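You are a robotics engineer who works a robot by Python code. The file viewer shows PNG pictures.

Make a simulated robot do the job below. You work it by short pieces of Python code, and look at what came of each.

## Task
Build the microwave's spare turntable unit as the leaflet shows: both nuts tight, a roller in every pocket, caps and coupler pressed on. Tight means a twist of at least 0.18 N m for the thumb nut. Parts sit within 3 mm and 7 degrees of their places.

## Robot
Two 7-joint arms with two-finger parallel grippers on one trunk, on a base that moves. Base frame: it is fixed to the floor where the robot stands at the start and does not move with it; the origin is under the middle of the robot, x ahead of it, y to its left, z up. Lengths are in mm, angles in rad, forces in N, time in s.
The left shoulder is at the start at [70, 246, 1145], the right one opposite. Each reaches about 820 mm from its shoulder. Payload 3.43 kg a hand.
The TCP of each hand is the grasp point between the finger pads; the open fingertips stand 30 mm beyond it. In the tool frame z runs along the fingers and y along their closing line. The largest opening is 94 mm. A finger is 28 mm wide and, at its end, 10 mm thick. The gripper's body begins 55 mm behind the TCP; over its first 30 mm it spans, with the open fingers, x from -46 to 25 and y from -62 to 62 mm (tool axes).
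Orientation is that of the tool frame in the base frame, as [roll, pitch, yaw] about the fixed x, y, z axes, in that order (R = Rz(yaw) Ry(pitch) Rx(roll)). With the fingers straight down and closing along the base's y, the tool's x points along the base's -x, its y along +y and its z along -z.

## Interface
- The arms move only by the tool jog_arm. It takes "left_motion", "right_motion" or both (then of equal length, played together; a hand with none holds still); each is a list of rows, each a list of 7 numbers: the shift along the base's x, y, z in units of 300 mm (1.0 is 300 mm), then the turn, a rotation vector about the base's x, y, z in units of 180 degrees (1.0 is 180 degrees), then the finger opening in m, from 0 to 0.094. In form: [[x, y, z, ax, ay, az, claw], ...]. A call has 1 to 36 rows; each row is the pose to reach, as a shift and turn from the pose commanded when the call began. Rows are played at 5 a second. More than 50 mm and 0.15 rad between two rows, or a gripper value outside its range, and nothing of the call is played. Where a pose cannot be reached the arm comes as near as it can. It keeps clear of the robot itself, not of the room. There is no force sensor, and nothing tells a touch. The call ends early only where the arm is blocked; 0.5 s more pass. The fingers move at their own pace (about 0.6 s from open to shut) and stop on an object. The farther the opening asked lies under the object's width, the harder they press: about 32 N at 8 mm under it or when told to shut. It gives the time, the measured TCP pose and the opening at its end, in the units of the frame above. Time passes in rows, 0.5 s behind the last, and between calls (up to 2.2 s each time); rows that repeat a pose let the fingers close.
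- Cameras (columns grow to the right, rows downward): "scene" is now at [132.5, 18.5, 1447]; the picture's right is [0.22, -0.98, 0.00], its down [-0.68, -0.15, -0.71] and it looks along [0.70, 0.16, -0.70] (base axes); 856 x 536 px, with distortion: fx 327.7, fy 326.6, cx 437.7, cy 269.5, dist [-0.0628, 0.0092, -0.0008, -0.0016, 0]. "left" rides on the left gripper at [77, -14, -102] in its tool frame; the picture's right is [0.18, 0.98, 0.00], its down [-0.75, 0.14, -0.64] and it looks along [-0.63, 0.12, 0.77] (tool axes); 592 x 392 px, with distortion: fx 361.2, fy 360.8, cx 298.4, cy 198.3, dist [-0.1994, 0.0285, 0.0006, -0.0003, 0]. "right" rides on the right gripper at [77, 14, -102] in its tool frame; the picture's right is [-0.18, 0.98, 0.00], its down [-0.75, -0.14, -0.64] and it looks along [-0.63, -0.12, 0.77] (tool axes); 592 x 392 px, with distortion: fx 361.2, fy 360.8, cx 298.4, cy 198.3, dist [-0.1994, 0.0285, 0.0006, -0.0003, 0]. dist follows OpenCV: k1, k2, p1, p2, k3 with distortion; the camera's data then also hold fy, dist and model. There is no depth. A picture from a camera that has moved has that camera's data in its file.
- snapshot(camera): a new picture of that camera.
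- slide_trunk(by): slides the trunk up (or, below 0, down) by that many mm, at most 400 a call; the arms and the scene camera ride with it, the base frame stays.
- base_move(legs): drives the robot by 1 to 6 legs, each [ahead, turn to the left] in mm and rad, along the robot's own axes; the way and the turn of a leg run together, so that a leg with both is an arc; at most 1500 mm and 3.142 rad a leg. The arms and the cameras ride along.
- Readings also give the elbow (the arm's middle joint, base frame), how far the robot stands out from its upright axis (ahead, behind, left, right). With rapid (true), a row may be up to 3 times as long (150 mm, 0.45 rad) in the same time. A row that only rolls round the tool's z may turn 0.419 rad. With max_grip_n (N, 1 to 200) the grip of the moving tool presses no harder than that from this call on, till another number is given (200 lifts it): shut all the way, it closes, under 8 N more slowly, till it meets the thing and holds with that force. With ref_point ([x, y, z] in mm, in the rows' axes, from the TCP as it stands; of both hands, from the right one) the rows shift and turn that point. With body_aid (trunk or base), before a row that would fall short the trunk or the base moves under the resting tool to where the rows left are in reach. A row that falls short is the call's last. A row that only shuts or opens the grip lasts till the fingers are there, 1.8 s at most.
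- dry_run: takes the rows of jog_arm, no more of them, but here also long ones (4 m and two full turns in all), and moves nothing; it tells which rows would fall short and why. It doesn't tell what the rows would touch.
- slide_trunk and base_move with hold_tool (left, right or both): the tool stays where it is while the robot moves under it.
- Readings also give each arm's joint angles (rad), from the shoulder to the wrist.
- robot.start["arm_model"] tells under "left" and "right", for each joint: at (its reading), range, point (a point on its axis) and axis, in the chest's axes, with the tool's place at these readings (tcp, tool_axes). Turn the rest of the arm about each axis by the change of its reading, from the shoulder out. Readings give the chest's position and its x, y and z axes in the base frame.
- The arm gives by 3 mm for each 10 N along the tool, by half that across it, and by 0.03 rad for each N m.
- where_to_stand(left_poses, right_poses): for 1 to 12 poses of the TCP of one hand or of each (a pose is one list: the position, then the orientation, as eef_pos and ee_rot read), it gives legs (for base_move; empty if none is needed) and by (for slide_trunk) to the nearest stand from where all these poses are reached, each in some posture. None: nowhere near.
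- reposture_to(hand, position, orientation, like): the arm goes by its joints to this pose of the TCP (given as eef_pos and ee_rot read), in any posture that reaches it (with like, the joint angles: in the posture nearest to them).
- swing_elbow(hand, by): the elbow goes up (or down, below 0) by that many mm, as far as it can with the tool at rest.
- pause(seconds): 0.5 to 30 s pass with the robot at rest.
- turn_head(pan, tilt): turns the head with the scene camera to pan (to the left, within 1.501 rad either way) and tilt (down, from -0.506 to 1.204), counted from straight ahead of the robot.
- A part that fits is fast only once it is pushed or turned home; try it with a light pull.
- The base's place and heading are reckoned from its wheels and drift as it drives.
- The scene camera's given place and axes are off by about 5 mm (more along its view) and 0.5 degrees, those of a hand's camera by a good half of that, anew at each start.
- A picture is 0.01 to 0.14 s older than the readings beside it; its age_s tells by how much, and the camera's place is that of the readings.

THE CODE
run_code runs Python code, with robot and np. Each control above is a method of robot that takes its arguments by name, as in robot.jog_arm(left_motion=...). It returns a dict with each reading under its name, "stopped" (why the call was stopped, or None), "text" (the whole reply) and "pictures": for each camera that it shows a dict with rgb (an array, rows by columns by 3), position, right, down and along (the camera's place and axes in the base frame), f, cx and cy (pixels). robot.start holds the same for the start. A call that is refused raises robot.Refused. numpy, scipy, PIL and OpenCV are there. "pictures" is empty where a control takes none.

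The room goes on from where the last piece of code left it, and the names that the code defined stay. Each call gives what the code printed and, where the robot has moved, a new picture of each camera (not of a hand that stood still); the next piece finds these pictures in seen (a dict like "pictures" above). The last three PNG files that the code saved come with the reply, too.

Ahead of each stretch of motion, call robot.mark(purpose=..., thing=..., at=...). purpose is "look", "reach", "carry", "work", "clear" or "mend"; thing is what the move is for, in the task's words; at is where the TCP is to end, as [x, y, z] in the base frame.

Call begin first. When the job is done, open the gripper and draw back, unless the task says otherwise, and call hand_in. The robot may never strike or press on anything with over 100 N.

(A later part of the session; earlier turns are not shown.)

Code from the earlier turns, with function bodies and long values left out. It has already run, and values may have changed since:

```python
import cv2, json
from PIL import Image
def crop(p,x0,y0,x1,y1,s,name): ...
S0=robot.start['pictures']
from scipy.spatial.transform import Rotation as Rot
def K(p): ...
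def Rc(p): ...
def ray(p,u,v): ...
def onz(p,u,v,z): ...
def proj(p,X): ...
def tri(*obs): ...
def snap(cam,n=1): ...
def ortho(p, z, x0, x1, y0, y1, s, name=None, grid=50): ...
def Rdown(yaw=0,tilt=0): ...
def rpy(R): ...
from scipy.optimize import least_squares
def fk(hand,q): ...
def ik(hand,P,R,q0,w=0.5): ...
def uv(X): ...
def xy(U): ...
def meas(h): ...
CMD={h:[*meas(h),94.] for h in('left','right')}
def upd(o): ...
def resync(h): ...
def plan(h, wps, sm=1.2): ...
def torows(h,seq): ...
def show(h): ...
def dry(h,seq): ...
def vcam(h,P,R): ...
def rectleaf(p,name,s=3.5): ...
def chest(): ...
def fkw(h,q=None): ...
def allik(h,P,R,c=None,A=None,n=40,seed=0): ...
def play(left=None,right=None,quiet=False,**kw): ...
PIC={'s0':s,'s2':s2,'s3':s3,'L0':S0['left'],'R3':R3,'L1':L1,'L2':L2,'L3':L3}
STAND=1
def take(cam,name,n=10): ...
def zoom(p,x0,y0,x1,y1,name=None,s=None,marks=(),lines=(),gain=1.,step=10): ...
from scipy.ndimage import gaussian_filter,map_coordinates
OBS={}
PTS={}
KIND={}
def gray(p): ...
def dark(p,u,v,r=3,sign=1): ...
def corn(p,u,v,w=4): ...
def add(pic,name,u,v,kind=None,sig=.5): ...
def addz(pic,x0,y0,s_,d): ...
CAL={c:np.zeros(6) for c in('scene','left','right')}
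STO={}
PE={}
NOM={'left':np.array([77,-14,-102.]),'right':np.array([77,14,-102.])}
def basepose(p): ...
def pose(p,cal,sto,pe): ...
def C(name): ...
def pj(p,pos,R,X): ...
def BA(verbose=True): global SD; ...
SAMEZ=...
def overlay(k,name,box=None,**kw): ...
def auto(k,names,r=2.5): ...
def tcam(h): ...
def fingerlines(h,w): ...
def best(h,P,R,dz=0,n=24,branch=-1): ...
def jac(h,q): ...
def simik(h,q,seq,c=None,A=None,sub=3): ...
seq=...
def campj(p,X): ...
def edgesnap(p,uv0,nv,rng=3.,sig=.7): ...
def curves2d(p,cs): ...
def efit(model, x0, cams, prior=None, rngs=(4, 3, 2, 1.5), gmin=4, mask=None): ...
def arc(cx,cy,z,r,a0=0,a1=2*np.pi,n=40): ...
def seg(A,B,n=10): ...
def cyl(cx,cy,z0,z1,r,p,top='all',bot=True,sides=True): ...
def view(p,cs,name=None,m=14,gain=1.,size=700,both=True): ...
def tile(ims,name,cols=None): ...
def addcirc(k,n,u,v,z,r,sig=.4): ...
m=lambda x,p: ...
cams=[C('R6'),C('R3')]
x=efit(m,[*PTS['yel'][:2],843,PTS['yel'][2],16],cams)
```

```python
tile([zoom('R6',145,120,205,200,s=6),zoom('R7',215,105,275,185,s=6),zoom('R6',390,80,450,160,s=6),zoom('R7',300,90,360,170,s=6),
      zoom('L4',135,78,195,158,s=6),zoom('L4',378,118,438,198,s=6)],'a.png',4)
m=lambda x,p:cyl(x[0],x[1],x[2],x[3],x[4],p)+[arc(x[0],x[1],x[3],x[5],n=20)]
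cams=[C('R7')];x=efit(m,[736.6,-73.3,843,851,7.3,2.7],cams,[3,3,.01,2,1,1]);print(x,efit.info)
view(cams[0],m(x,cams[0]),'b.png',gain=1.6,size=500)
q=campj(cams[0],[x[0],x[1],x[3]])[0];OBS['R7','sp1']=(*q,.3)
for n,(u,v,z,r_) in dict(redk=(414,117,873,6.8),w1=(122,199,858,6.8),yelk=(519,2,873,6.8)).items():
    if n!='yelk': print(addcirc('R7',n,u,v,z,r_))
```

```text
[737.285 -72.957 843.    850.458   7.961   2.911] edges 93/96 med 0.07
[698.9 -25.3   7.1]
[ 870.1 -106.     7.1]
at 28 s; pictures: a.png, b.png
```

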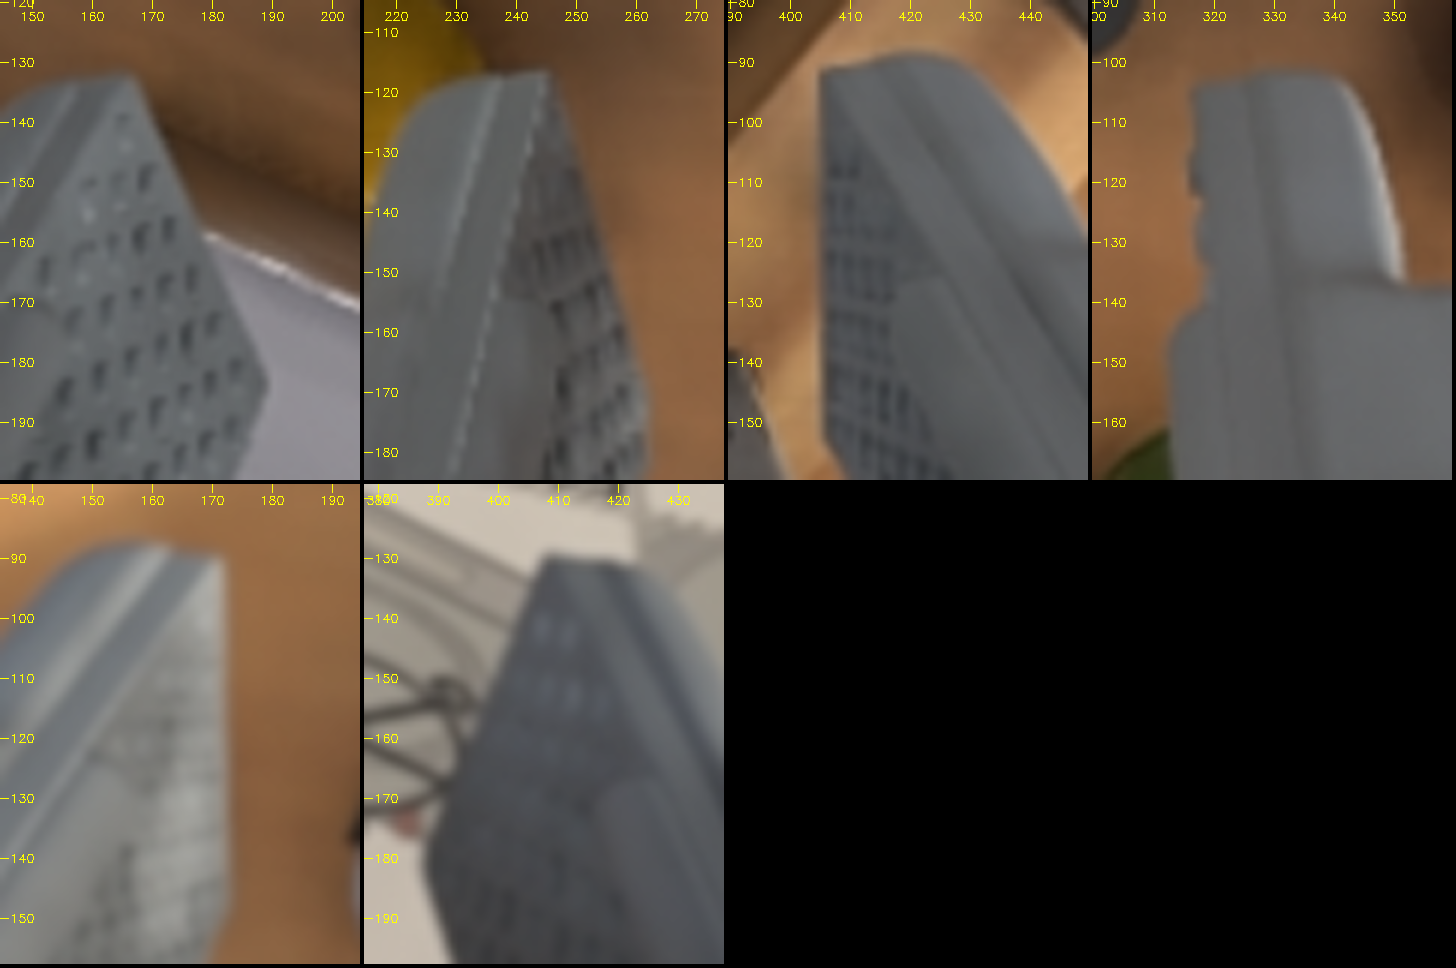

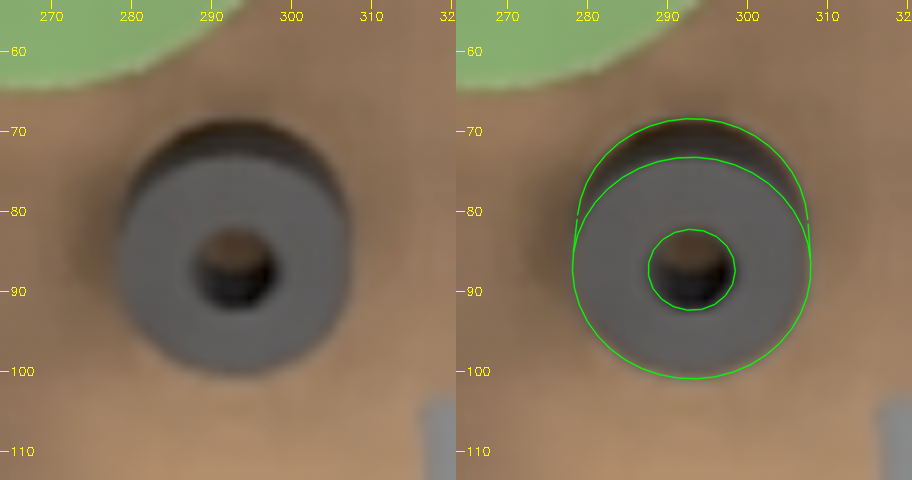

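```python
FING=[('right',1,-1,94,166.9,131.6),('right',-1,-1,94,189.6,183.4),('right',1,-1,26,245.3,116.3),('right',-1,-1,26,262.3,172.5),('right',1,1,94,404.6,91.2),('right',-1,1,94,405.6,152.9),('right',1,1,26,316.1,104.2),
('left',1,-1,94,172.1,89.8),('left',-1,-1,94,172.9,147.8),('left',1,1,94,407.4,128.8),('left',-1,1,94,387.4,180.6)]
FP=np.array([14.,1.5,30.,0.])
RT0={}
for h in('left','right'):
    Ms=[PIC[k]['meas'][1].T@Rc(PIC[k]) for k in PIC if PIC[k]['cam']==h and 'meas' in PIC[k]];RT0[h]=Rot.from_matrix(Ms).mean().as_matrix();print(RT0[h])
def tpose(h,cal): return NOM[h]+RT0[h]@cal[:3],RT0[h]@Rot.from_rotvec(cal[3:]).as_matrix()
def tcam(h):
    p=dict(S0[h]);pos,R=tpose(h,CAL[h]);p.update(position=pos,right=R[:,0],down=R[:,1],along=R[:,2]);p.pop('_lin',None);return p
def BA(verbose=True,thr=1.5):
    from collections import Counter
    cnt=Counter(n for _,n in OBS);names=[n for n in cnt if cnt[n]>1]
    for n in names:
        if n not in PTS: PTS[n]=tri(*[(C(k),u,v) for (k,m),(u,v,_) in OBS.items() if m==n])[0]
    pics=sorted({k for k,n in OBS if n in names});stands=sorted({PIC[k]['stand'] for k in pics}-{STAND});cams=list(CAL)
    x0=np.concatenate([CAL[c] for c in cams]+[FP]+[STO.get(t,np.zeros(3)) for t in stands]+[PE.get(k,np.zeros(6)) for k in pics]+[PTS[n] for n in names])
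    i1=22;i2=i1+3*len(stands);i3=i2+6*len(pics)
    by={k:([names.index(n) for (kk,n) in OBS if kk==k and n in names],np.array([OBS[kk,n] for (kk,n) in OBS if kk==k and n in names])) for k in pics}
    def f(x,det=False):
        cal=dict(zip(cams,x[:18].reshape(3,6)));fp=x[18:22];sto=dict(zip(stands,x[i1:i2].reshape(-1,3)));pe=x[i2:i3].reshape(-1,6);X=x[i3:].reshape(-1,3);r=[];D={}
        for k,e in zip(pics,pe):
            p=PIC[k];pos,R=pose(p,cal[p['cam']],sto.get(p['stand'],np.zeros(3)),e);ix,ob=by[k]
            d=pj(p,pos,R,X[ix])-ob[:,:2];D[k]=d;z=(d/ob[:,2:]).ravel();r.append(z/np.sqrt(.5+.5*np.sqrt(1+z*z/2)))
            r.append(e/np.array([.6]*3+[.0012]*3))
        for c_ in cams: r.append(cal[c_]/(np.array([5,5,8,.009,.009,.009])*(1 if c_=='scene' else .6)))
        for t in stands: r.append(sto[t]/np.array([20,20,.03]))
        for g in SAMEZ:
            z=np.array([X[names.index(n),2] for n in g if n in names])
            if len(z)>1: r.append((z-z.mean())/.15)
        r.append((fp-[14,1.5,30,0])/[1,2,.5,.4])
        for h in('left','right'):
            F=np.array([t[1:] for t in FING if t[0]==h]);d=pj(S0[h],*tpose(h,cal[h]),np.c_[F[:,0]*fp[0]+fp[3],F[:,1]*(F[:,2]/2+fp[1]),np.full(len(F),fp[2])])-F[:,3:];D[h]=d;r.append(d.ravel()/.7)
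        return (D,cal,sto,pe,X,fp) if det else np.concatenate(r)
    sc=np.concatenate([[1,1,1,.002,.002,.002]*3,[1]*4,[1,1,.002]*len(stands),[1,1,1,.002,.002,.002]*len(pics),[1]*3*len(names)])
    s_=least_squares(f,x0,x_scale=sc,max_nfev=8);D,cal,sto,pe,X,fp=f(s_.x,True);FP[:]=fp
    CAL.update(cal);STO.update(sto);PE.update(dict(zip(pics,pe)));PTS.update(dict(zip(names,X)))
    sd=np.sqrt(np.diag(np.linalg.inv(s_.jac.T@s_.jac)))
    if verbose:
        for i,c_ in enumerate(cams): print(c_,(cal[c_]*[1,1,1,1e3,1e3,1e3]).round(1),'+-',(sd[6*i:6*i+6]*[1,1,1,1e3,1e3,1e3]).round(1))
        print('stands',sto,'finger',fp.round(2),'rms',[np.sqrt((D[h]**2).mean()).round(2) for h in('left','right')])
        for k in pics:
            bad=[(names[i],d.round(1).tolist()) for i,d in zip(by[k][0],D[k]) if np.hypot(*d)>thr]
            if verbose==2 or bad: print(k,len(D[k]),'rms %.2f'%np.sqrt((D[k]**2).mean()),(PE[k]*[1,1,1,1e3,1e3,1e3]).round(1),bad)
    global SD;SD=dict(zip(names,sd[i3:].reshape(-1,3)))
for k in [('s2','nut2'),('s4','nut2'),('s2','bFR'),('s0','bFR'),('L0','bFR'),('R3','bFR'),('L2','bBL')]: OBS.pop(k,None)
BA(2)
for n in('sp1','yel','redk','greenk','w1','blue','nFL','nut1','hC','mF'): print(n,PTS[n].round(1),SD[n].round(1))
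print(tcam('right')['position'],tcam('left')['position'])
m=lambda x,p:cyl(x[0],x[1],x[2],x[3],x[4],p)+[arc(x[0],x[1],x[3],x[5],n=20)]
x=efit(m,[*PTS['sp1'][:2],PTS['sp1'][2]-7.5,PTS['sp1'][2],8,2.9],[C('R7'),C('R6'),C('R3')]);print(x,efit.info)
```

```text
[[ 0.183 -0.754 -0.631]
 [ 0.983  0.142  0.117]
 [ 0.001 -0.642  0.767]]
[[-0.185 -0.753 -0.631]
 [ 0.983 -0.141 -0.119]
 [ 0.    -0.642  0.766]]
scene [ 1.5  0.9 -2.5 -3.7  4.   1.1] +- [1.5 1.6 1.2 2.1 1.9 1.3]
left [ 4.5  0.9  3.   1.3 -2.   1. ] +- [0.3 0.5 0.8 1.8 1.5 1.2]
right [ 4.  -1.7  4.9 -3.9  6.8 -3.5] +- [0.3 0.5 0.9 2.  1.8 1.3]
stands {0: array([-3.544,  2.452,  0.011])} finger [13.83  1.02 29.91 -0.05] rms [np.float64(0.45), np.float64(0.43)]
L0 13 rms 0.11 [ 0.   0.1 -0.1 -0.1  0.   0.5] []
L1 2 rms 0.05 [-0.1 -0.  -0.1  0.1  0.2 -0.1] []
L2 10 rms 0.24 [ 0.3 -0.1  0.2 -0.2 -0.8  0.4] []
L3 8 rms 0.38 [ 0.1  0.1  0.1  0.1  0.1 -0.5] []
L4 8 rms 0.14 [ 0.  -0.  -0.2  0.4  0.2 -0. ] []
L5 10 rms 0.09 [-0.1 -0.3  0.  -0.5  0.3 -0.5] []
R3 11 rms 0.11 [-0.  -0.1 -0.1 -0.4  0.1  0. ] []
R4 11 rms 0.12 [-0.2 -0.1  0.2 -0.1  0.4  0.2] []
R5 11 rms 0.09 [ 0.1  0.6  0.   1.3 -0.2  0.1] []
R6 7 rms 0.03 [ 0.2 -0.1  0.1 -0.1 -0.3 -0.1] []
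R7 3 rms 0.03 [-0.2 -0.  -0.1 -0.   0.2  0.1] []
s0 10 rms 0.26 [-0.2 -0.  -0.  -0.2  0.3  0. ] []
s2 16 rms 0.23 [-0.1  0.1 -0.   0.1  0.2 -0. ] []
s4 21 rms 0.28 [ 0.1  0.2  0.1  0.2 -0.3 -0.1] []
s5 16 rms 0.23 [-0.  -0.2  0.1 -0.1 -0.1  0. ] []
s6 21 rms 0.24 [ 0.1 -0.1 -0.1 -0.  -0.1  0. ] []
sp1 [735.9 -71.7 847.7] [0.8 0.7 1.9]
yel [788.4 -91.1 876.9] [0.9 0.7 1.7]
redk [697.4 -24.4 871. ] [0.6 0.7 1.3]
greenk [770.4  -8.3 871.1] [0.9 0.8 1.7]
w1 [ 868.  -104.6  856.2] [1.1 0.7 1.5]
blue [ 831.3 -229.3  849.7] [4.3 2.6 4.7]
nFL [530.6 328.1 847.8] [0.7 0.7 1. ]
nut1 [517.5 481.9 852. ] [0.7 0.6 1.1]
hC [849.1 697.3 860.7] [1.3 1.  1.3]
mF [574.6 599.3 861.5] [0.8 0.6 1.1]
[ 74.471  17.617 -97.169] [  75.254   -9.097 -100.219]
[735.744 -71.833 841.012 848.422   7.949   2.879] edges 269/288 med 0.12
at 28 s; pictures: none, as the robot has not moved
```

```python
def TP(k):
    p=C(k);t=tcam(p['cam']);R=Rc(p)@Rc(t).T;return p['position']-R@t['position'],R
def off(k):
    # commanded minus true, for the pose of picture k
    P,R=TP(k);return PIC[k]['cmd'][0]-P,Rot.from_matrix(PIC[k]['cmd'][1]@R.T).as_rotvec()
print(TP('R7')[0],off('R7'),off('R6'))
g=onz(C('R7'),265.5,25,877);print('green',g,Rot.from_euler('z',-.95).apply(g-[735.8,-71.8,877]))
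d,_=off('R7');T=np.array([735.8,-71.8,872.3])+d
robot.mark(purpose="reach",thing="first black spacer",at=T.tolist())
o=play(right=plan('right',[(T+[0,0,14],None,25),(T,None,None,10)]))
take('right','R8');print(TP('R8')[0],off('R8'))
x=efit(m,[735.8,-71.8,841,848.5,7.95,2.9],[C('R8')],[3,3,.5,.5,.1,.1],rngs=(5,3,2));print(x,efit.info)
view(C('R8'),m(x,C('R8')),'a.png',gain=1.6,size=600,m=40)
```

```text
[737.313 -73.01  933.429] (array([-0.713, -0.29 ,  1.571]), array([ 0.001, -0.005, -0.002])) (array([0.358, 0.061, 0.679]), array([ 0.   ,  0.002, -0.002]))
green [ 714.712 -107.44   877.   ] [-41.257  -3.578   0.   ]
right t=29.5 pos [736.5 -72.8 872.5] err [ 1.4 -0.7 -1.4] rot err [ 0.004 -0.002  0.002] w 24.9 q [ 1.04  2.    1.36  2.11 -1.5  -1.    0.16]
[736.142 -73.208 872.095] (array([-1.054,  1.118,  1.776]), array([-0.001,  0.001, -0.002]))
[734.776 -73.074 843.558 848.488   8.038   2.963] edges 62/96 med 0.18
at 29 s; pictures: scene, right, a.png
```

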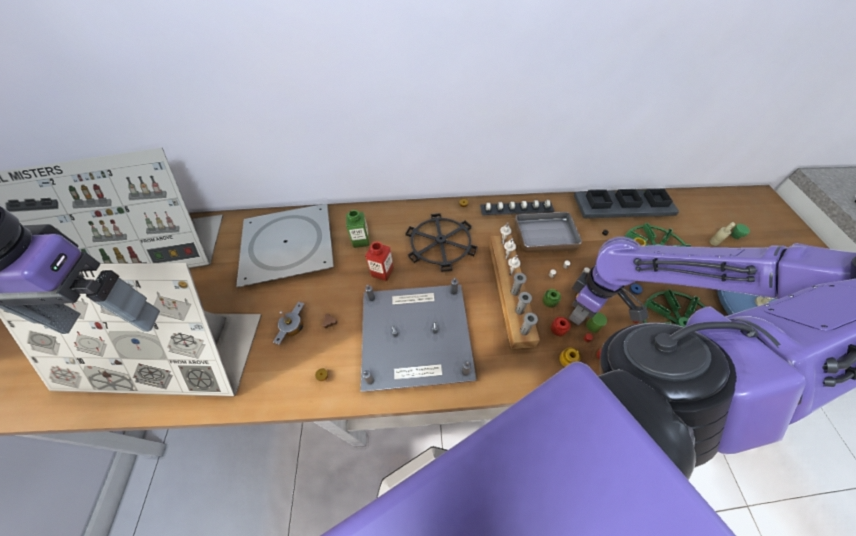

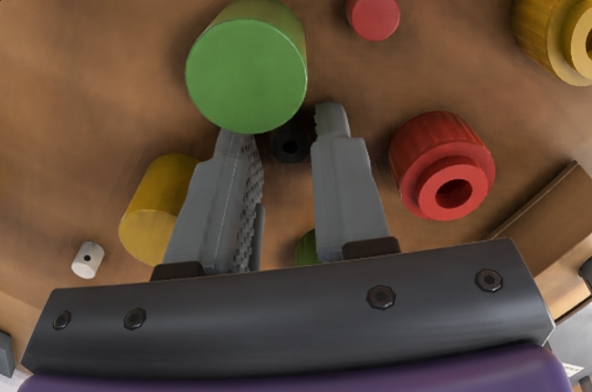

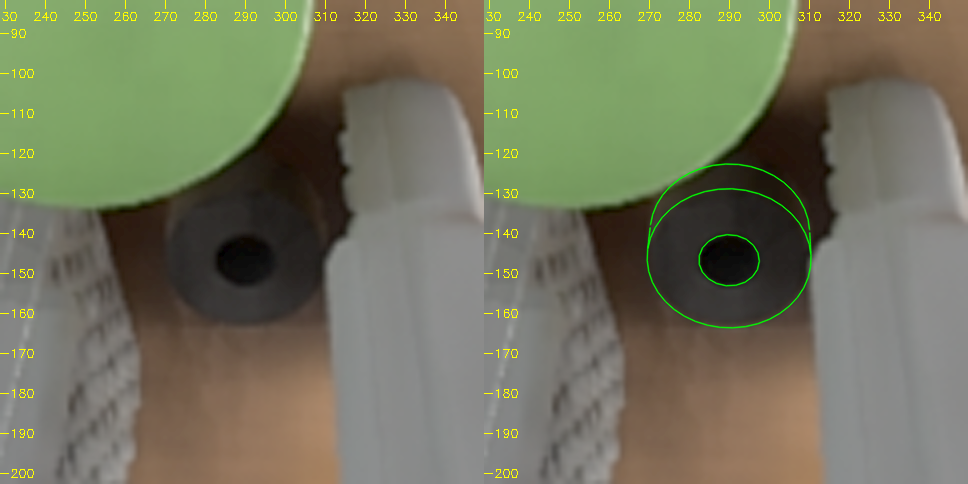

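```python
q=campj(C('R8'),[x[0],x[1],x[3]])[0];OBS['R8','sp1']=(*q,.4)
print(addcirc('R8','redk',454,192,871,7),addcirc('R8','w1',84.5,267,856,7),addcirc('R8','grn',246.5,76,877,16.7),addcirc('R7','grn',265.5,25,877,16.7),addcirc('R3','grn',290.5,199,877,16.7),addcirc('R8','cap1',376,20,856,8),addcirc('R3','cap1',299.8,165.5,856,8))
SAMEZ.append(['grn','yel'])
BA(1)
for n in('sp1','yel','redk','cap1','w1','nFL'): print(n,PTS[n].round(1),SD[n].round(1))
P8,R8=TP('R8');print(P8,R8.T@(PTS['sp1']-P8),PE['R8'],PE['R7'])
```

```text
[696.6 -26.2   7.1] [ 862.7 -106.1    7. ] [ 714.5 -108.    16.4] [ 715.3 -107.1   16.7] [ 715.2 -106.8   16.8] [679.1 -90.1   7.4] [677.8 -87.8   7.6]
scene [ 2.3  0.8 -1.9 -4.5  2.9  1.3] +- [1.4 1.6 1.2 2.1 1.9 1.2]
left [ 4.5  1.   3.1  2.2 -2.   1.3] +- [0.3 0.5 0.8 1.8 1.5 1.2]
right [ 4.1 -1.5  4.9 -2.4  6.1 -3.4] +- [0.3 0.5 0.9 1.8 1.7 1.2]
stands {0: array([-3.571,  2.271,  0.011])} finger [13.82  1.02 29.92 -0.07] rms [np.float64(0.45), np.float64(0.43)]
sp1 [735.7 -72.2 847.8] [0.7 0.6 1.4]
yel [788.5 -91.5 876. ] [0.8 0.6 1.4]
redk [697.1 -24.7 870.5] [0.5 0.6 1.1]
cap1 [679.4 -88.5 852.6] [0.6 0.6 1.4]
w1 [ 869.2 -105.1  853.6] [1.  0.6 1.3]
nFL [530.4 327.9 847.5] [0.7 0.7 1. ]
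[736.352 -72.931 872.869] [-0.181  1.019 25.112] [ 0.085  0.276  0.699  0.    -0.001 -0.   ] [-0.208 -0.259 -0.564 -0.     0.001 -0.   ]
at 29 s; pictures: none, as the robot has not moved
```

```python
lab=['fBL','fBR','fFR','fFL','nBL','nBR','nFR','nFL']
def plate():
    c_=np.mean([PTS[n] for n in lab],0);e=np.mean([PTS[n] for n in lab[:4]],0)-np.mean([PTS[n] for n in lab[4:]],0);return c_,np.arctan2(e[1],e[0])
PC,PA=plate();print(PC,PA)
def pl(a,b,z=0): return np.array([PC[0]+a*np.cos(PA)-b*np.sin(PA),PC[1]+a*np.sin(PA)+b*np.cos(PA),z])
def hold(h,w,n=1,dP=(0,0,0)): return [(CMD[h][0]+np.array(dP),CMD[h][1],w)]*n
o=play(right=hold('right',25,1,(0,0,-1.2))+hold('right',7,3,(0,0,-1.2)))
ZG=TP('R8')[0][2]-1.2
take('right','R9')
H=pl(0,-45,955)
robot.mark(purpose="carry",thing="first black spacer",at=H.tolist())
P=CMD['right'][0]
o=play(right=plan('right',[(P+[0,0,30],None,None,20),([P[0],P[1],985],None,None),([715,100,1000],Rdown(.6),None),(H+[0,0,30],Rdown(PA),None),(H,None,None,25)]))
take('right','R10')
zoom('R10',150,0,450,200,'a.png',gain=1.2)
```

```text
[640.156 302.351 847.448] 0.2319583105937091
right t=30.5 pos [735.9 -72.  872.2] err [ 0.8  0.1 -0.5] rot err [ 0.004 -0.002  0.002] w 14.2 q [ 1.04  2.    1.35  2.11 -1.5  -1.    0.16]
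right t=33.9 pos [652.1 256.1 954.5] err [ 1.6 -2.5 -0.5] rot err [-0.    -0.001 -0.   ] w 14.2 q [ 0.95  1.09  1.89  2.23 -1.33 -1.89  2.17]
at 34 s; pictures: scene, right, a.png
```

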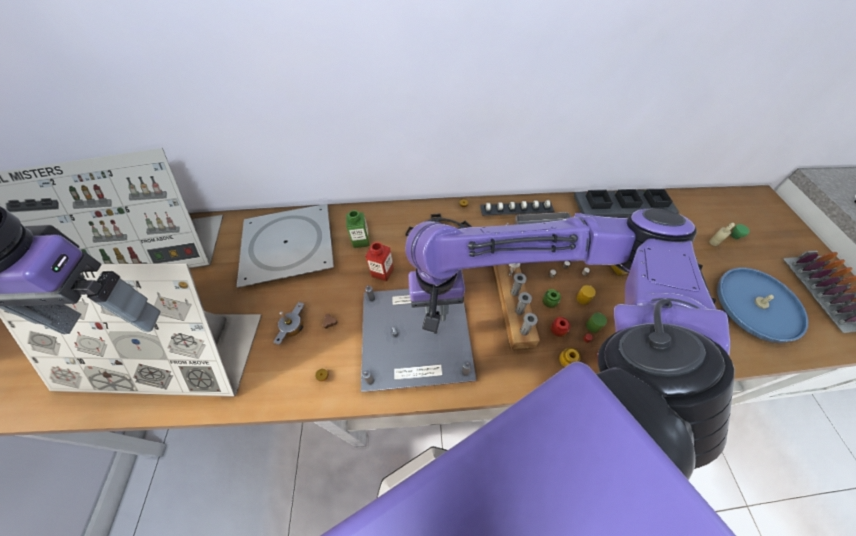

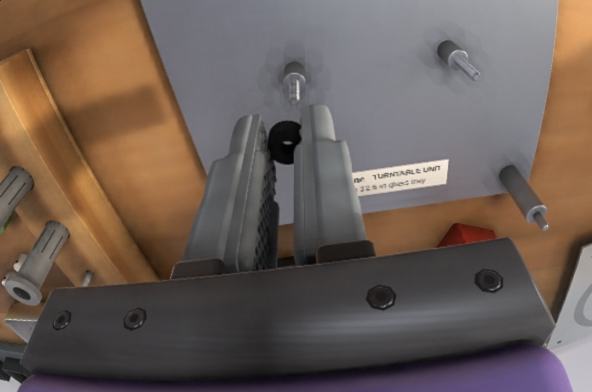

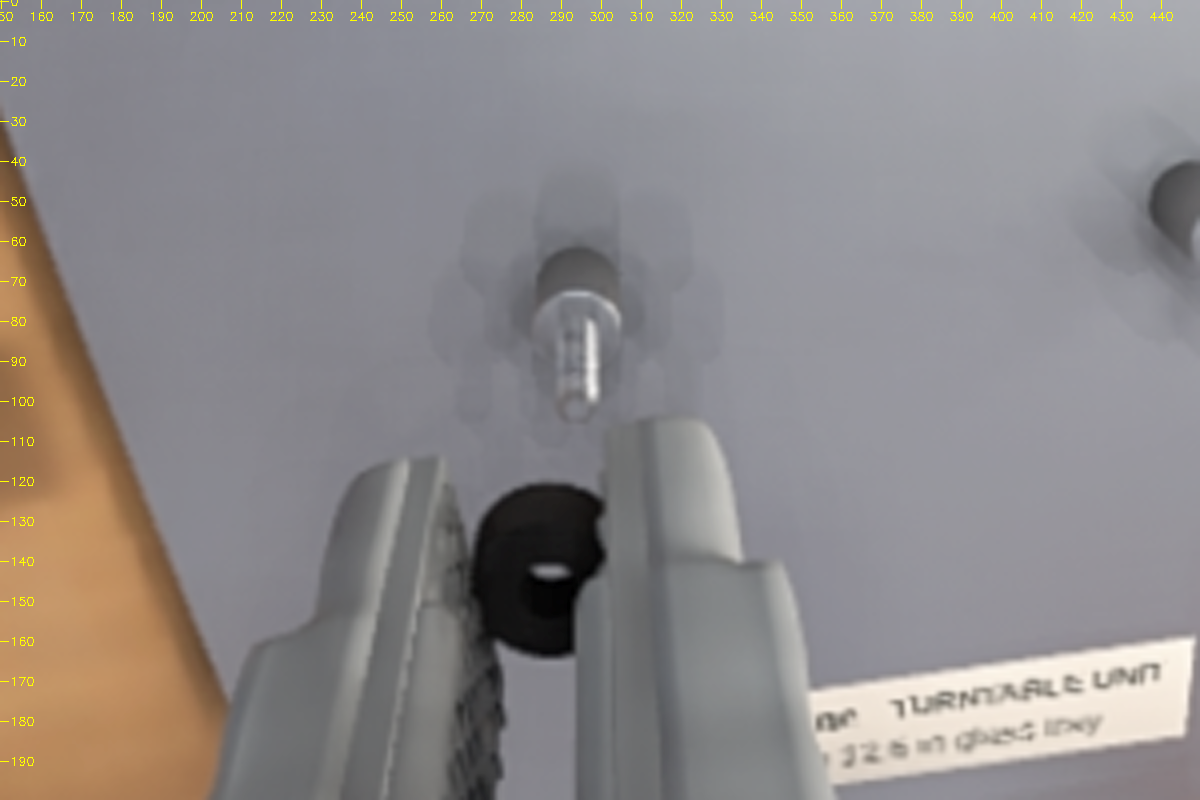

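```python
auto('R10',['fFL','fBL'],r=4)
BA(0);PC,PA=plate()
def stud(x,p,sg,tip=True):
    c_=np.array(x[:2])+sg*x[3]*np.array([-np.sin(x[2]),np.cos(x[2])])
    return cyl(*c_,PC[2],x[4],x[5],p,top=None)+[arc(*c_,x[4],x[5],*(np.arctan2(*(np.array(p['position'][:2])-c_)[::-1])+np.array([-2.2,2.2])),n=20)]+cyl(*c_,x[4]+3,x[6],x[7],p,top='far',bot=False)
ms=lambda x,p:stud(x,p,1)+stud(x,p,-1)
xs=efit(ms,[*PC[:2],PA,45,861,6,882,2.5],[C('R10')],[3,3,.01,1,5,1,5,.5]);print(xs,efit.info)
p=C('R10');tile([view(p,stud(xs,p,-1),size=480,m=10),view(p,stud(xs,p,1),size=480,m=10)],'a.png',1)
def hcam(k):
    t=tcam(PIC[k]['cam']);t['rgb']=PIC[k]['rgb'];return t
def tcyl(x,p,r,h,top='all',rh=None):
    # cylinder in the tool frame: x=(x,y,z of the top face's centre, tilt about y)
    R=Rot.from_euler('y',x[3]).as_matrix()@np.diag([1,-1,-1.]);c_=np.array(x[:3]);q={'position':R.T@(p['position']-c_)}
    cs=cyl(0,0,-h,0,r,q,top=top)+([arc(0,0,0,rh,n=20)] if rh else [])
    return [X@R.T+c_ for X in cs]
t=hcam('R10');mh=lambda x,p:tcyl(x,p,7.95,x[4],rh=2.9)
xh=efit(mh,[0,0,24,0,8],[t],[3,1,.3,.1,.5],mask=lambda p,u:(u[:,0]<np.interp(u[:,1],[120,145,170],[298,293,291]))&(u[:,0]>271));print(xh,efit.info)
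view(t,mh(xh,t),'b.png',gain=2.2,size=600,m=8)
```

```text
[639.474 302.441   0.232  45.083 865.227   6.021 882.146   2.702] edges 166/192 med 0.16
[ 0.373 -0.022 24.004 -0.026  7.818] edges 31/96 med 0.10
at 34 s; pictures: a.png, b.png
```

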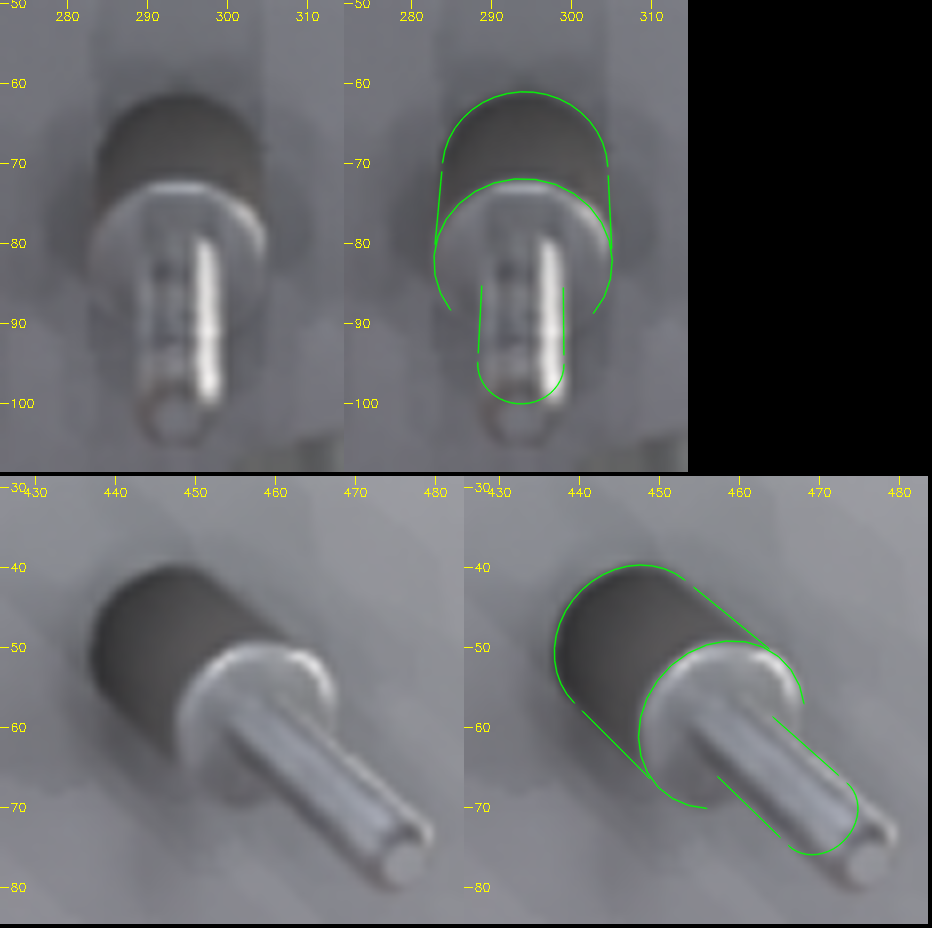

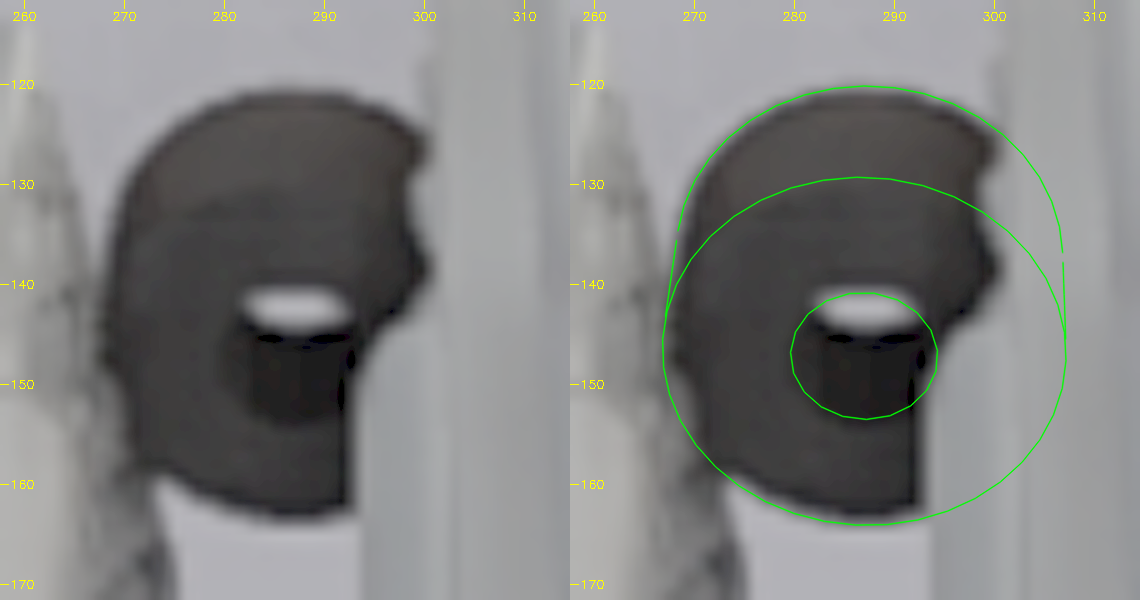

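```python
def zon(p,u,v,xy_):
    o,d=ray(p,u,v);t=((np.array(xy_)-o[:2])@d[:2])/(d[:2]@d[:2]);X=o+t*d;return X[2],np.linalg.norm(X[:2]-xy_)
ST_={sg:xs[:2]+sg*xs[3]*np.array([-np.sin(PA),np.cos(PA)]) for sg in(1,-1)}
print(ST_,zon(C('R10'),293.2,101.3,ST_[-1]),zon(C('R10'),475.8,77,ST_[1]))
print([np.linalg.norm(PTS[a]-PTS[b]).round(1) for a,b in[('bFL','bBL'),('bFL','bFR'),('nFL','nFR'),('fFL','fFR'),('nFL','fBL'),('mF','mB'),('hFL','hFR'),('hFR','hBR')]])
def aim(k,tp,W):
    # commanded TCP that brings the tool point tp to the world point W, by the offsets seen in picture k
    P,R=TP(k);return PIC[k]['cmd'][0]+(np.array(W)-(P+R@np.array(tp)))
tp=[.3,0,31.9]
T=aim('R10',tp,[*ST_[-1],893]);print(T,off('R10'))
o=play(right=plan('right',[(T,None,None,15)]))
take('right','R11');p=C('R11')
def stud1(x,p): return cyl(x[0],x[1],PC[2],865.3,6.02,p,top=None)+[arc(x[0],x[1],865.3,6.02,*(np.arctan2(*(np.array(p['position'][:2])-x[:2])[::-1])+np.array([-1.7,1.7])),n=20)]
x=efit(stud1,ST_[-1],[p],[3,3]);P,R=TP('R11');print(x,efit.info,'spacer',P+R@tp,'off',off('R11'))
view(p,stud1(x,p)+[arc(*x,889,2.5),arc(*(P+R@tp),7.95)],'a.png',size=500)
```

```text
{1: array([629.099, 346.314]), -1: array([649.85 , 258.568])} (np.float64(889.5865192851844), np.float64(0.13256174909751295)) (np.float64(890.0849229332987), np.float64(0.16728208748010823))
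[np.float64(239.9), np.float64(238.7), np.float64(100.3), np.float64(100.3), np.float64(201.8), np.float64(90.1), np.float64(200.1), np.float64(200.5)]
[649.459 260.699 925.602] (array([-0.722,  2.049,  0.702]), array([ 0.   , -0.001,  0.001]))
right t=35.1 pos [648.7 260.5 925.4] err [-0.8 -0.2 -0.2] rot err [-0.    -0.001 -0.   ] w 14.2 q [ 0.91  1.05  1.85  2.19 -1.42 -1.82  2.13]
[650.415 259.244] edges 51/56 med 0.22 spacer [649.096 260.772 893.295] off (array([ 0.063, -0.084,  0.407]), array([-0.002, -0.   ,  0.   ]))
at 35 s; pictures: scene, right, a.png
```

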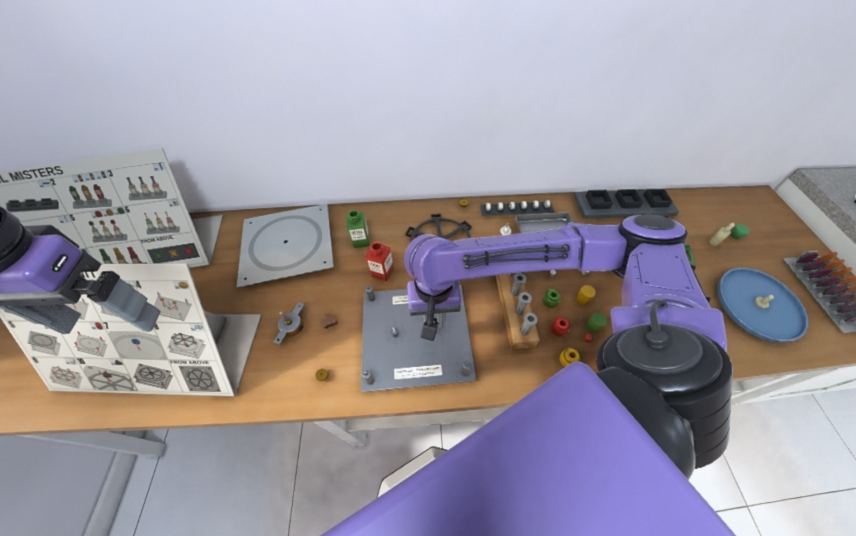

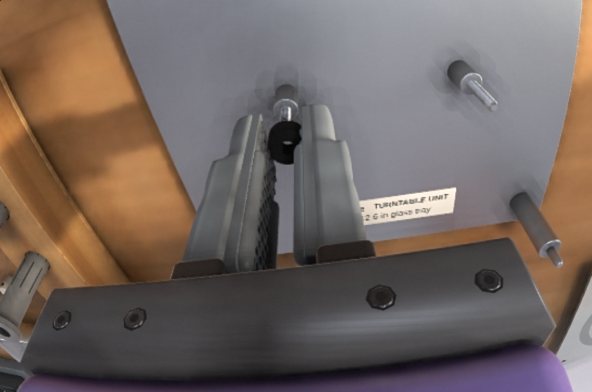

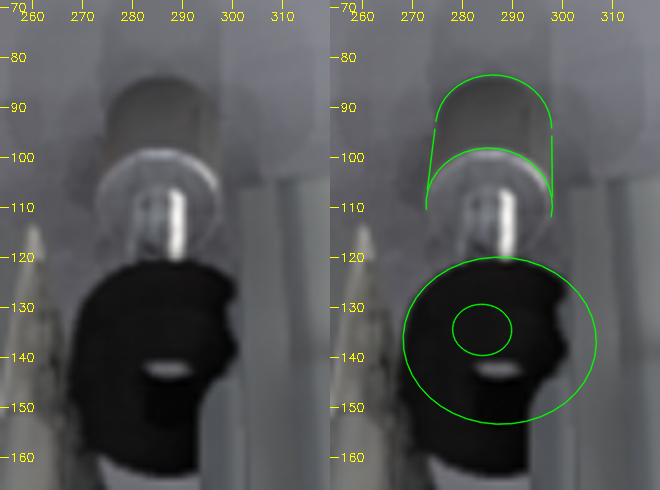

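```python
print(PIC['R11']['position'],seen['right']['position'])
p=snap('right',10);print(p['position'],np.abs(p['rgb'].astype(float)-PIC['R11']['rgb']).mean())
def shift(a,b,box):
    x0,y0,x1,y1=box;A_=gray(a)[y0:y1,x0:x1];B_=gray(b)[y0:y1,x0:x1]
    return cv2.findTransformECC(A_,B_,np.eye(2,3,dtype='f4'),cv2.MOTION_TRANSLATION)[1][:,2]
print(shift(PIC['R11'],p,(435,50,510,120)),shift(PIC['R11'],seen['right'],(435,50,510,120)))
o=robot.dry_run(right_motion=[[0,0,0,0,0,0,.007]]);print(o.keys())
```

```text
[ 572.1  256.6 1027.1] [ 572.1  256.6 1027.1]
[ 572.1  256.6 1027.1] 1.3233418367346939
[-0.003  0.001] [-0.004  0.001]
dict_keys(['stopped', 'text', 'every row is in reach', 'pictures'])
at 35 s; pictures: scene
```

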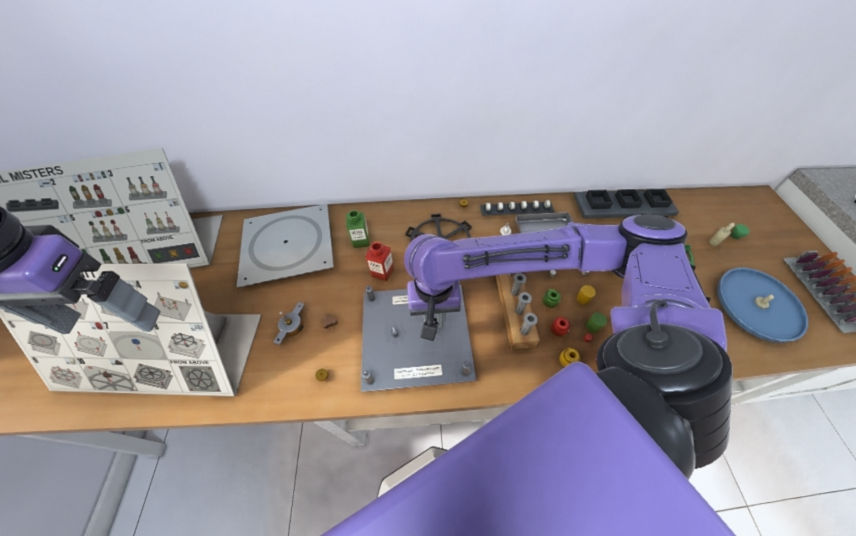

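```python
T=aim('R11',tp,[*x,891.8]);print(T-CMD['right'][0])
o=play(right=[(T,CMD['right'][1],7)]*2)
take('right','R12');p=C('R12')
x=efit(stud1,x,[p],[3,3]);P,R=TP('R12');print(x,efit.info,'spacer',P+R@tp,'off',off('R12'))
xs2=efit(lambda x,p:stud([x[0],x[1],PA,45.08,865.3,6.02,889,2.6],p,1),xs[:2],[p],[3,3]);print('by left stud',xs2-45.08*np.array([-np.sin(PA),np.cos(PA)]))
```

```text
[ 1.319 -1.527 -1.495]
right t=35.7 pos [650.8 259.4 924.1] err [ 0.   0.2 -0. ] rot err [ 0.001 -0.001 -0.   ] w 14.2 q [ 0.91  1.06  1.85  2.19 -1.43 -1.82  2.13]
[649.691 259.734] edges 48/56 med 0.16 spacer [649.792 259.365 892.002] off (array([ 0.624, -0.206,  0.206]), array([-0.002, -0.002, -0.001]))
by left stud [649.658 259.702]
at 36 s; pictures: scene
```

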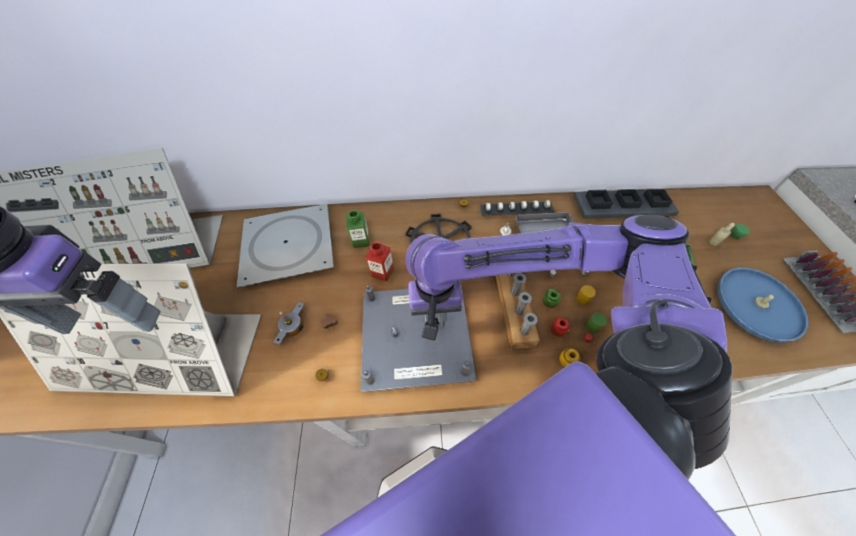

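```python
T=aim('R12',tp,[*x,883.5])
o=play(right=plan('right',[(T,None,None,3)]))
take('right','R13');p=C('R13')
x=efit(stud1,x,[p],[3,3]);P,R=TP('R13');print(x,efit.info,'spacer',P+R@tp,'off',off('R13'))
tile([zoom(k,255,95,320,175,s=7,gain=1.8) for k in('R12','R13')],'a.png')
```

```text
right t=36.9 pos [650.6 261.6 916.6] err [-0.1  2.1  1. ] rot err [-0.    -0.001 -0.   ] w 14.2 q [ 0.87  1.05  1.87  2.17 -1.46 -1.81  2.12]
[649.475 260.305] edges 46/56 med 0.15 spacer [649.664 260.62  884.304] off (array([ 0.658, -1.131, -0.598]), array([-0.001, -0.002,  0.001]))
at 37 s; pictures: scene, right, a.png
```

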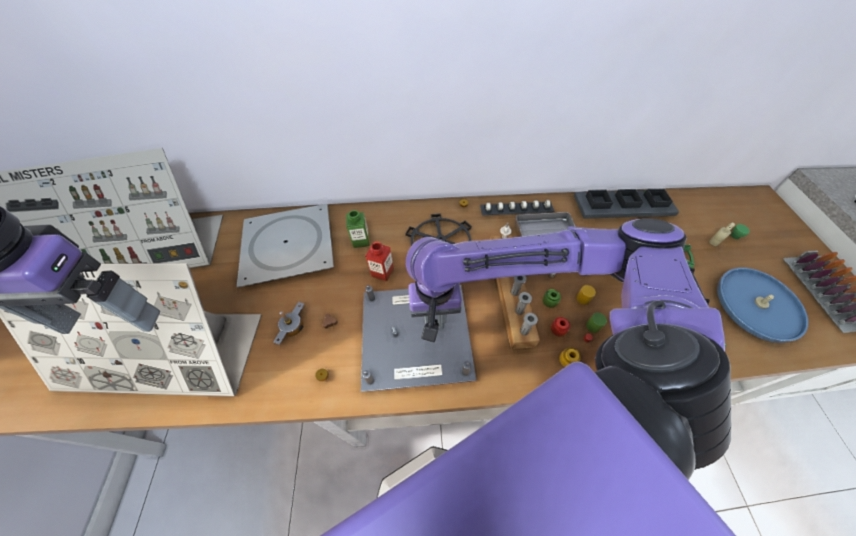

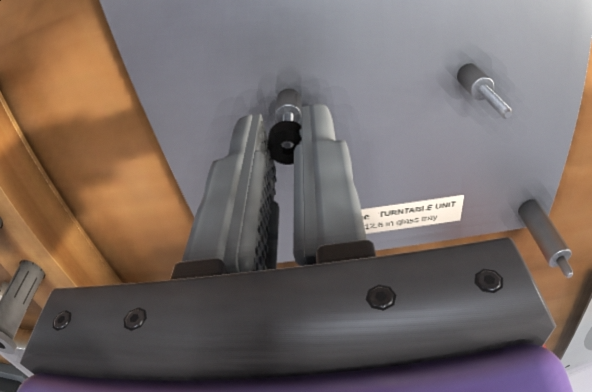

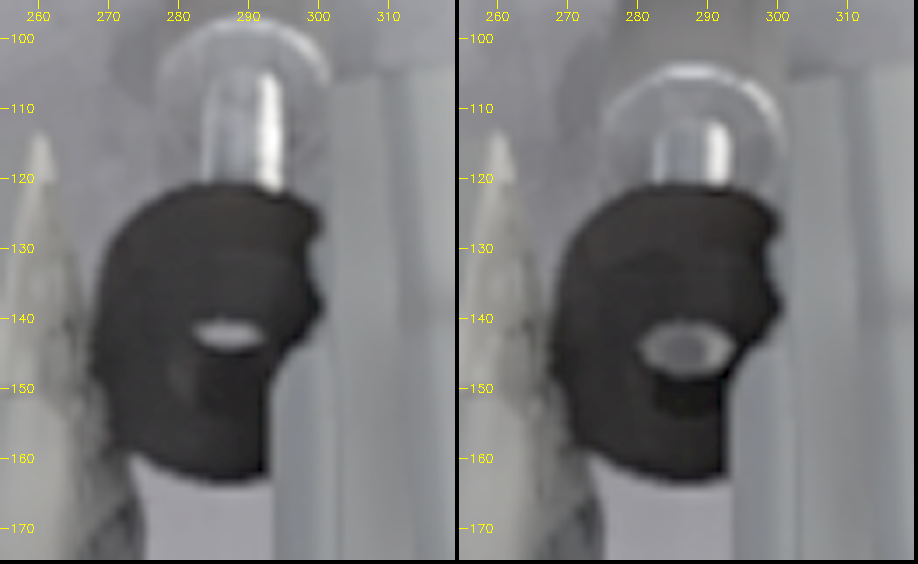

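```python
T=aim('R13',tp,[*x,865.2])
o=play(right=plan('right',[(T,None,None,7)])+[(T,CMD['right'][1],26)]*2)
take('right','R14')
OBS['R6','sp2']=(*dark(PIC['R6'],74,134),1.);OBS['s6','sp2']=(604.9,231.4,.7);OBS['s3','sp2']=(576.7,47.3,.7);SAMEZ.append(['sp1','sp2'])
for k in('R10',):
    for n,q in dict(tipR=(293.2,101.3),tipL=(475.8,77)).items(): OBS[k,n]=(*q,.5)
BA(0);print(PTS['sp2'],SD['sp2'])
print('bottle',onz(C('R6'),46.5,91,948))
tile([zoom('R14',245,95,330,175,s=6,gain=1.5),zoom('R6',0,20,130,230,s=3)],'a.png')
```

```text
right t=38.3 pos [650.5 259.  896.6] err [ 0.  -0.2  0.1] rot err [-0.    -0.001 -0.   ] w 26.0 q [ 0.84  1.04  1.85  2.14 -1.52 -1.76  2.09]
[1018.661 -180.8    847.445] [2.015 1.356 1.416]
bottle [ 898.929 -204.048  948.   ]
at 38 s; pictures: scene, right, a.png
```

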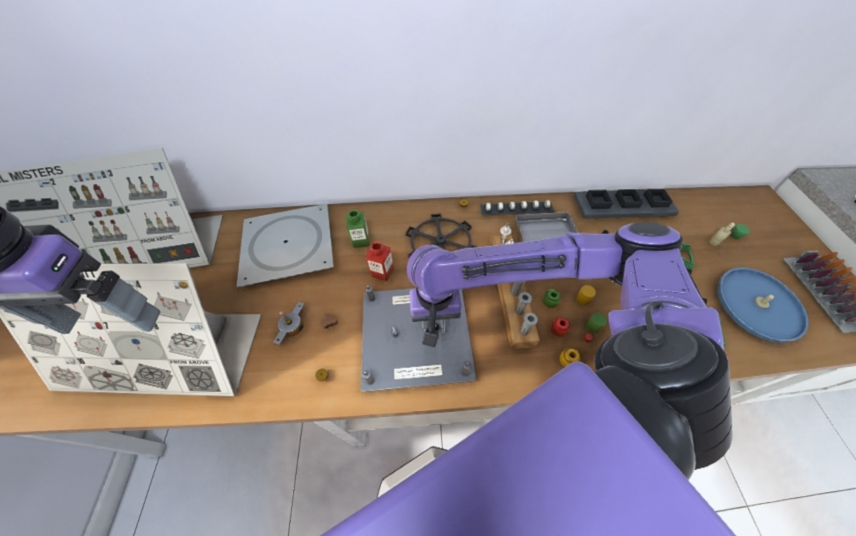

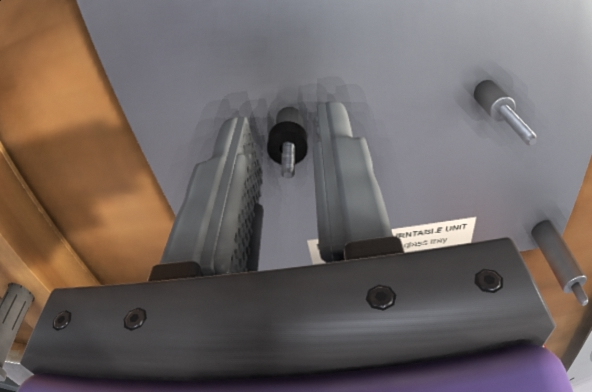

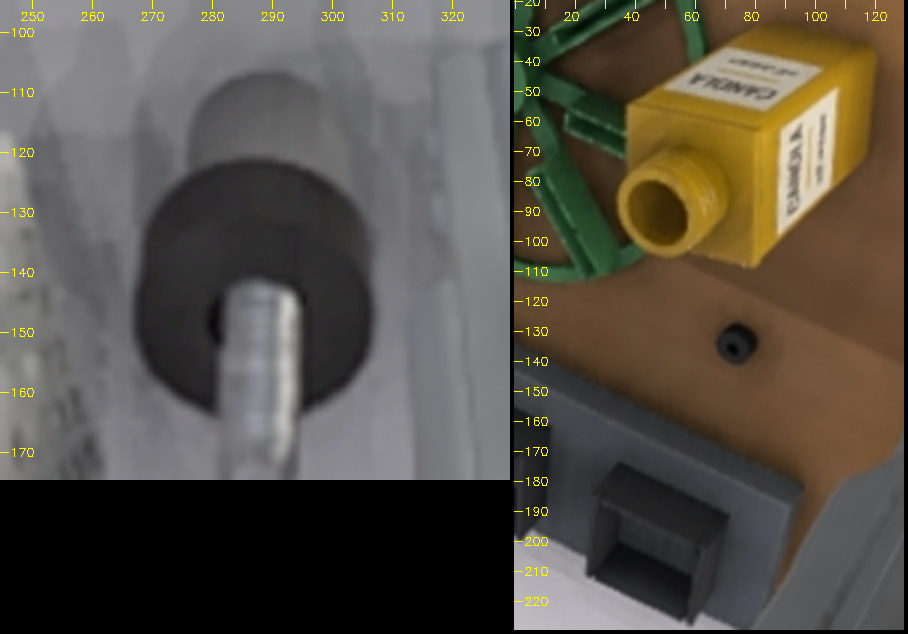

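```python
R2=Rdown(-.45,.12);G2=np.array([1018.7,-180.8,842.8])-R2@[0,0,30]
P=CMD['right'][0]
robot.mark(purpose="clear",thing="first black spacer",at=(P+[0,0,60]).tolist())
seq=plan('right',[(P+[0,0,50],None,None,30),([760,140,1030],Rdown(0,.03),None),([G2[0],G2[1],1075],R2,28)])
robot.mark(purpose="reach",thing="second black spacer",at=G2.tolist())
o=play(right=seq)
o=upd(robot.slide_trunk(by=-120))
for h in CMD: CMD[h][0]=CMD[h][0]+[0,0,-120]
show('right');show('left')
take('right','R15');take('scene','s7')
msp=lambda x,p:cyl(x[0],x[1],x[2]-7.9,x[2],7.95,p)+[arc(x[0],x[1],x[2],2.9,n=20)]
x=efit(msp,[*PTS['sp2'][:2],848],[C('R15')],[5,5,.01],rngs=(6,4,2,1.5));print(x,efit.info,off('R15'))
view(C('R15'),msp(x,C('R15')),'a.png',gain=1.5,size=300)
```

```text
right t=42.3 pos [1014.8 -179.5 1075.5] err [-0.7 -0.3  0.5] rot err [ 0.002 -0.002  0.004] w 27.2 q [ 1.31  1.49  1.94  0.88 -1.12 -1.87  1.11]
right t=44.4 pos [1016.  -179.7  954.4] err [ 0.5 -0.5 -0.6] rot err [ 0.    -0.001  0.003] w 27.2 q [ 1.38  1.5   1.87  0.88 -1.12 -1.86  1.11]
left t=44.4 pos [ 448.5  626.6 1099.2] err [-1.2  0.1  0.6] rot err [0. 0. 0.] w 94.0 q [ 2.46  0.82  0.98  1.84 -0.39 -1.88  0.94]
[1017.922 -180.946  848.   ] edges 94/96 med 0.11 (array([-0.507,  1.412,  0.72 ]), array([ 0.   , -0.   , -0.003]))
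at 44 s; pictures: scene, right, left, a.png
```

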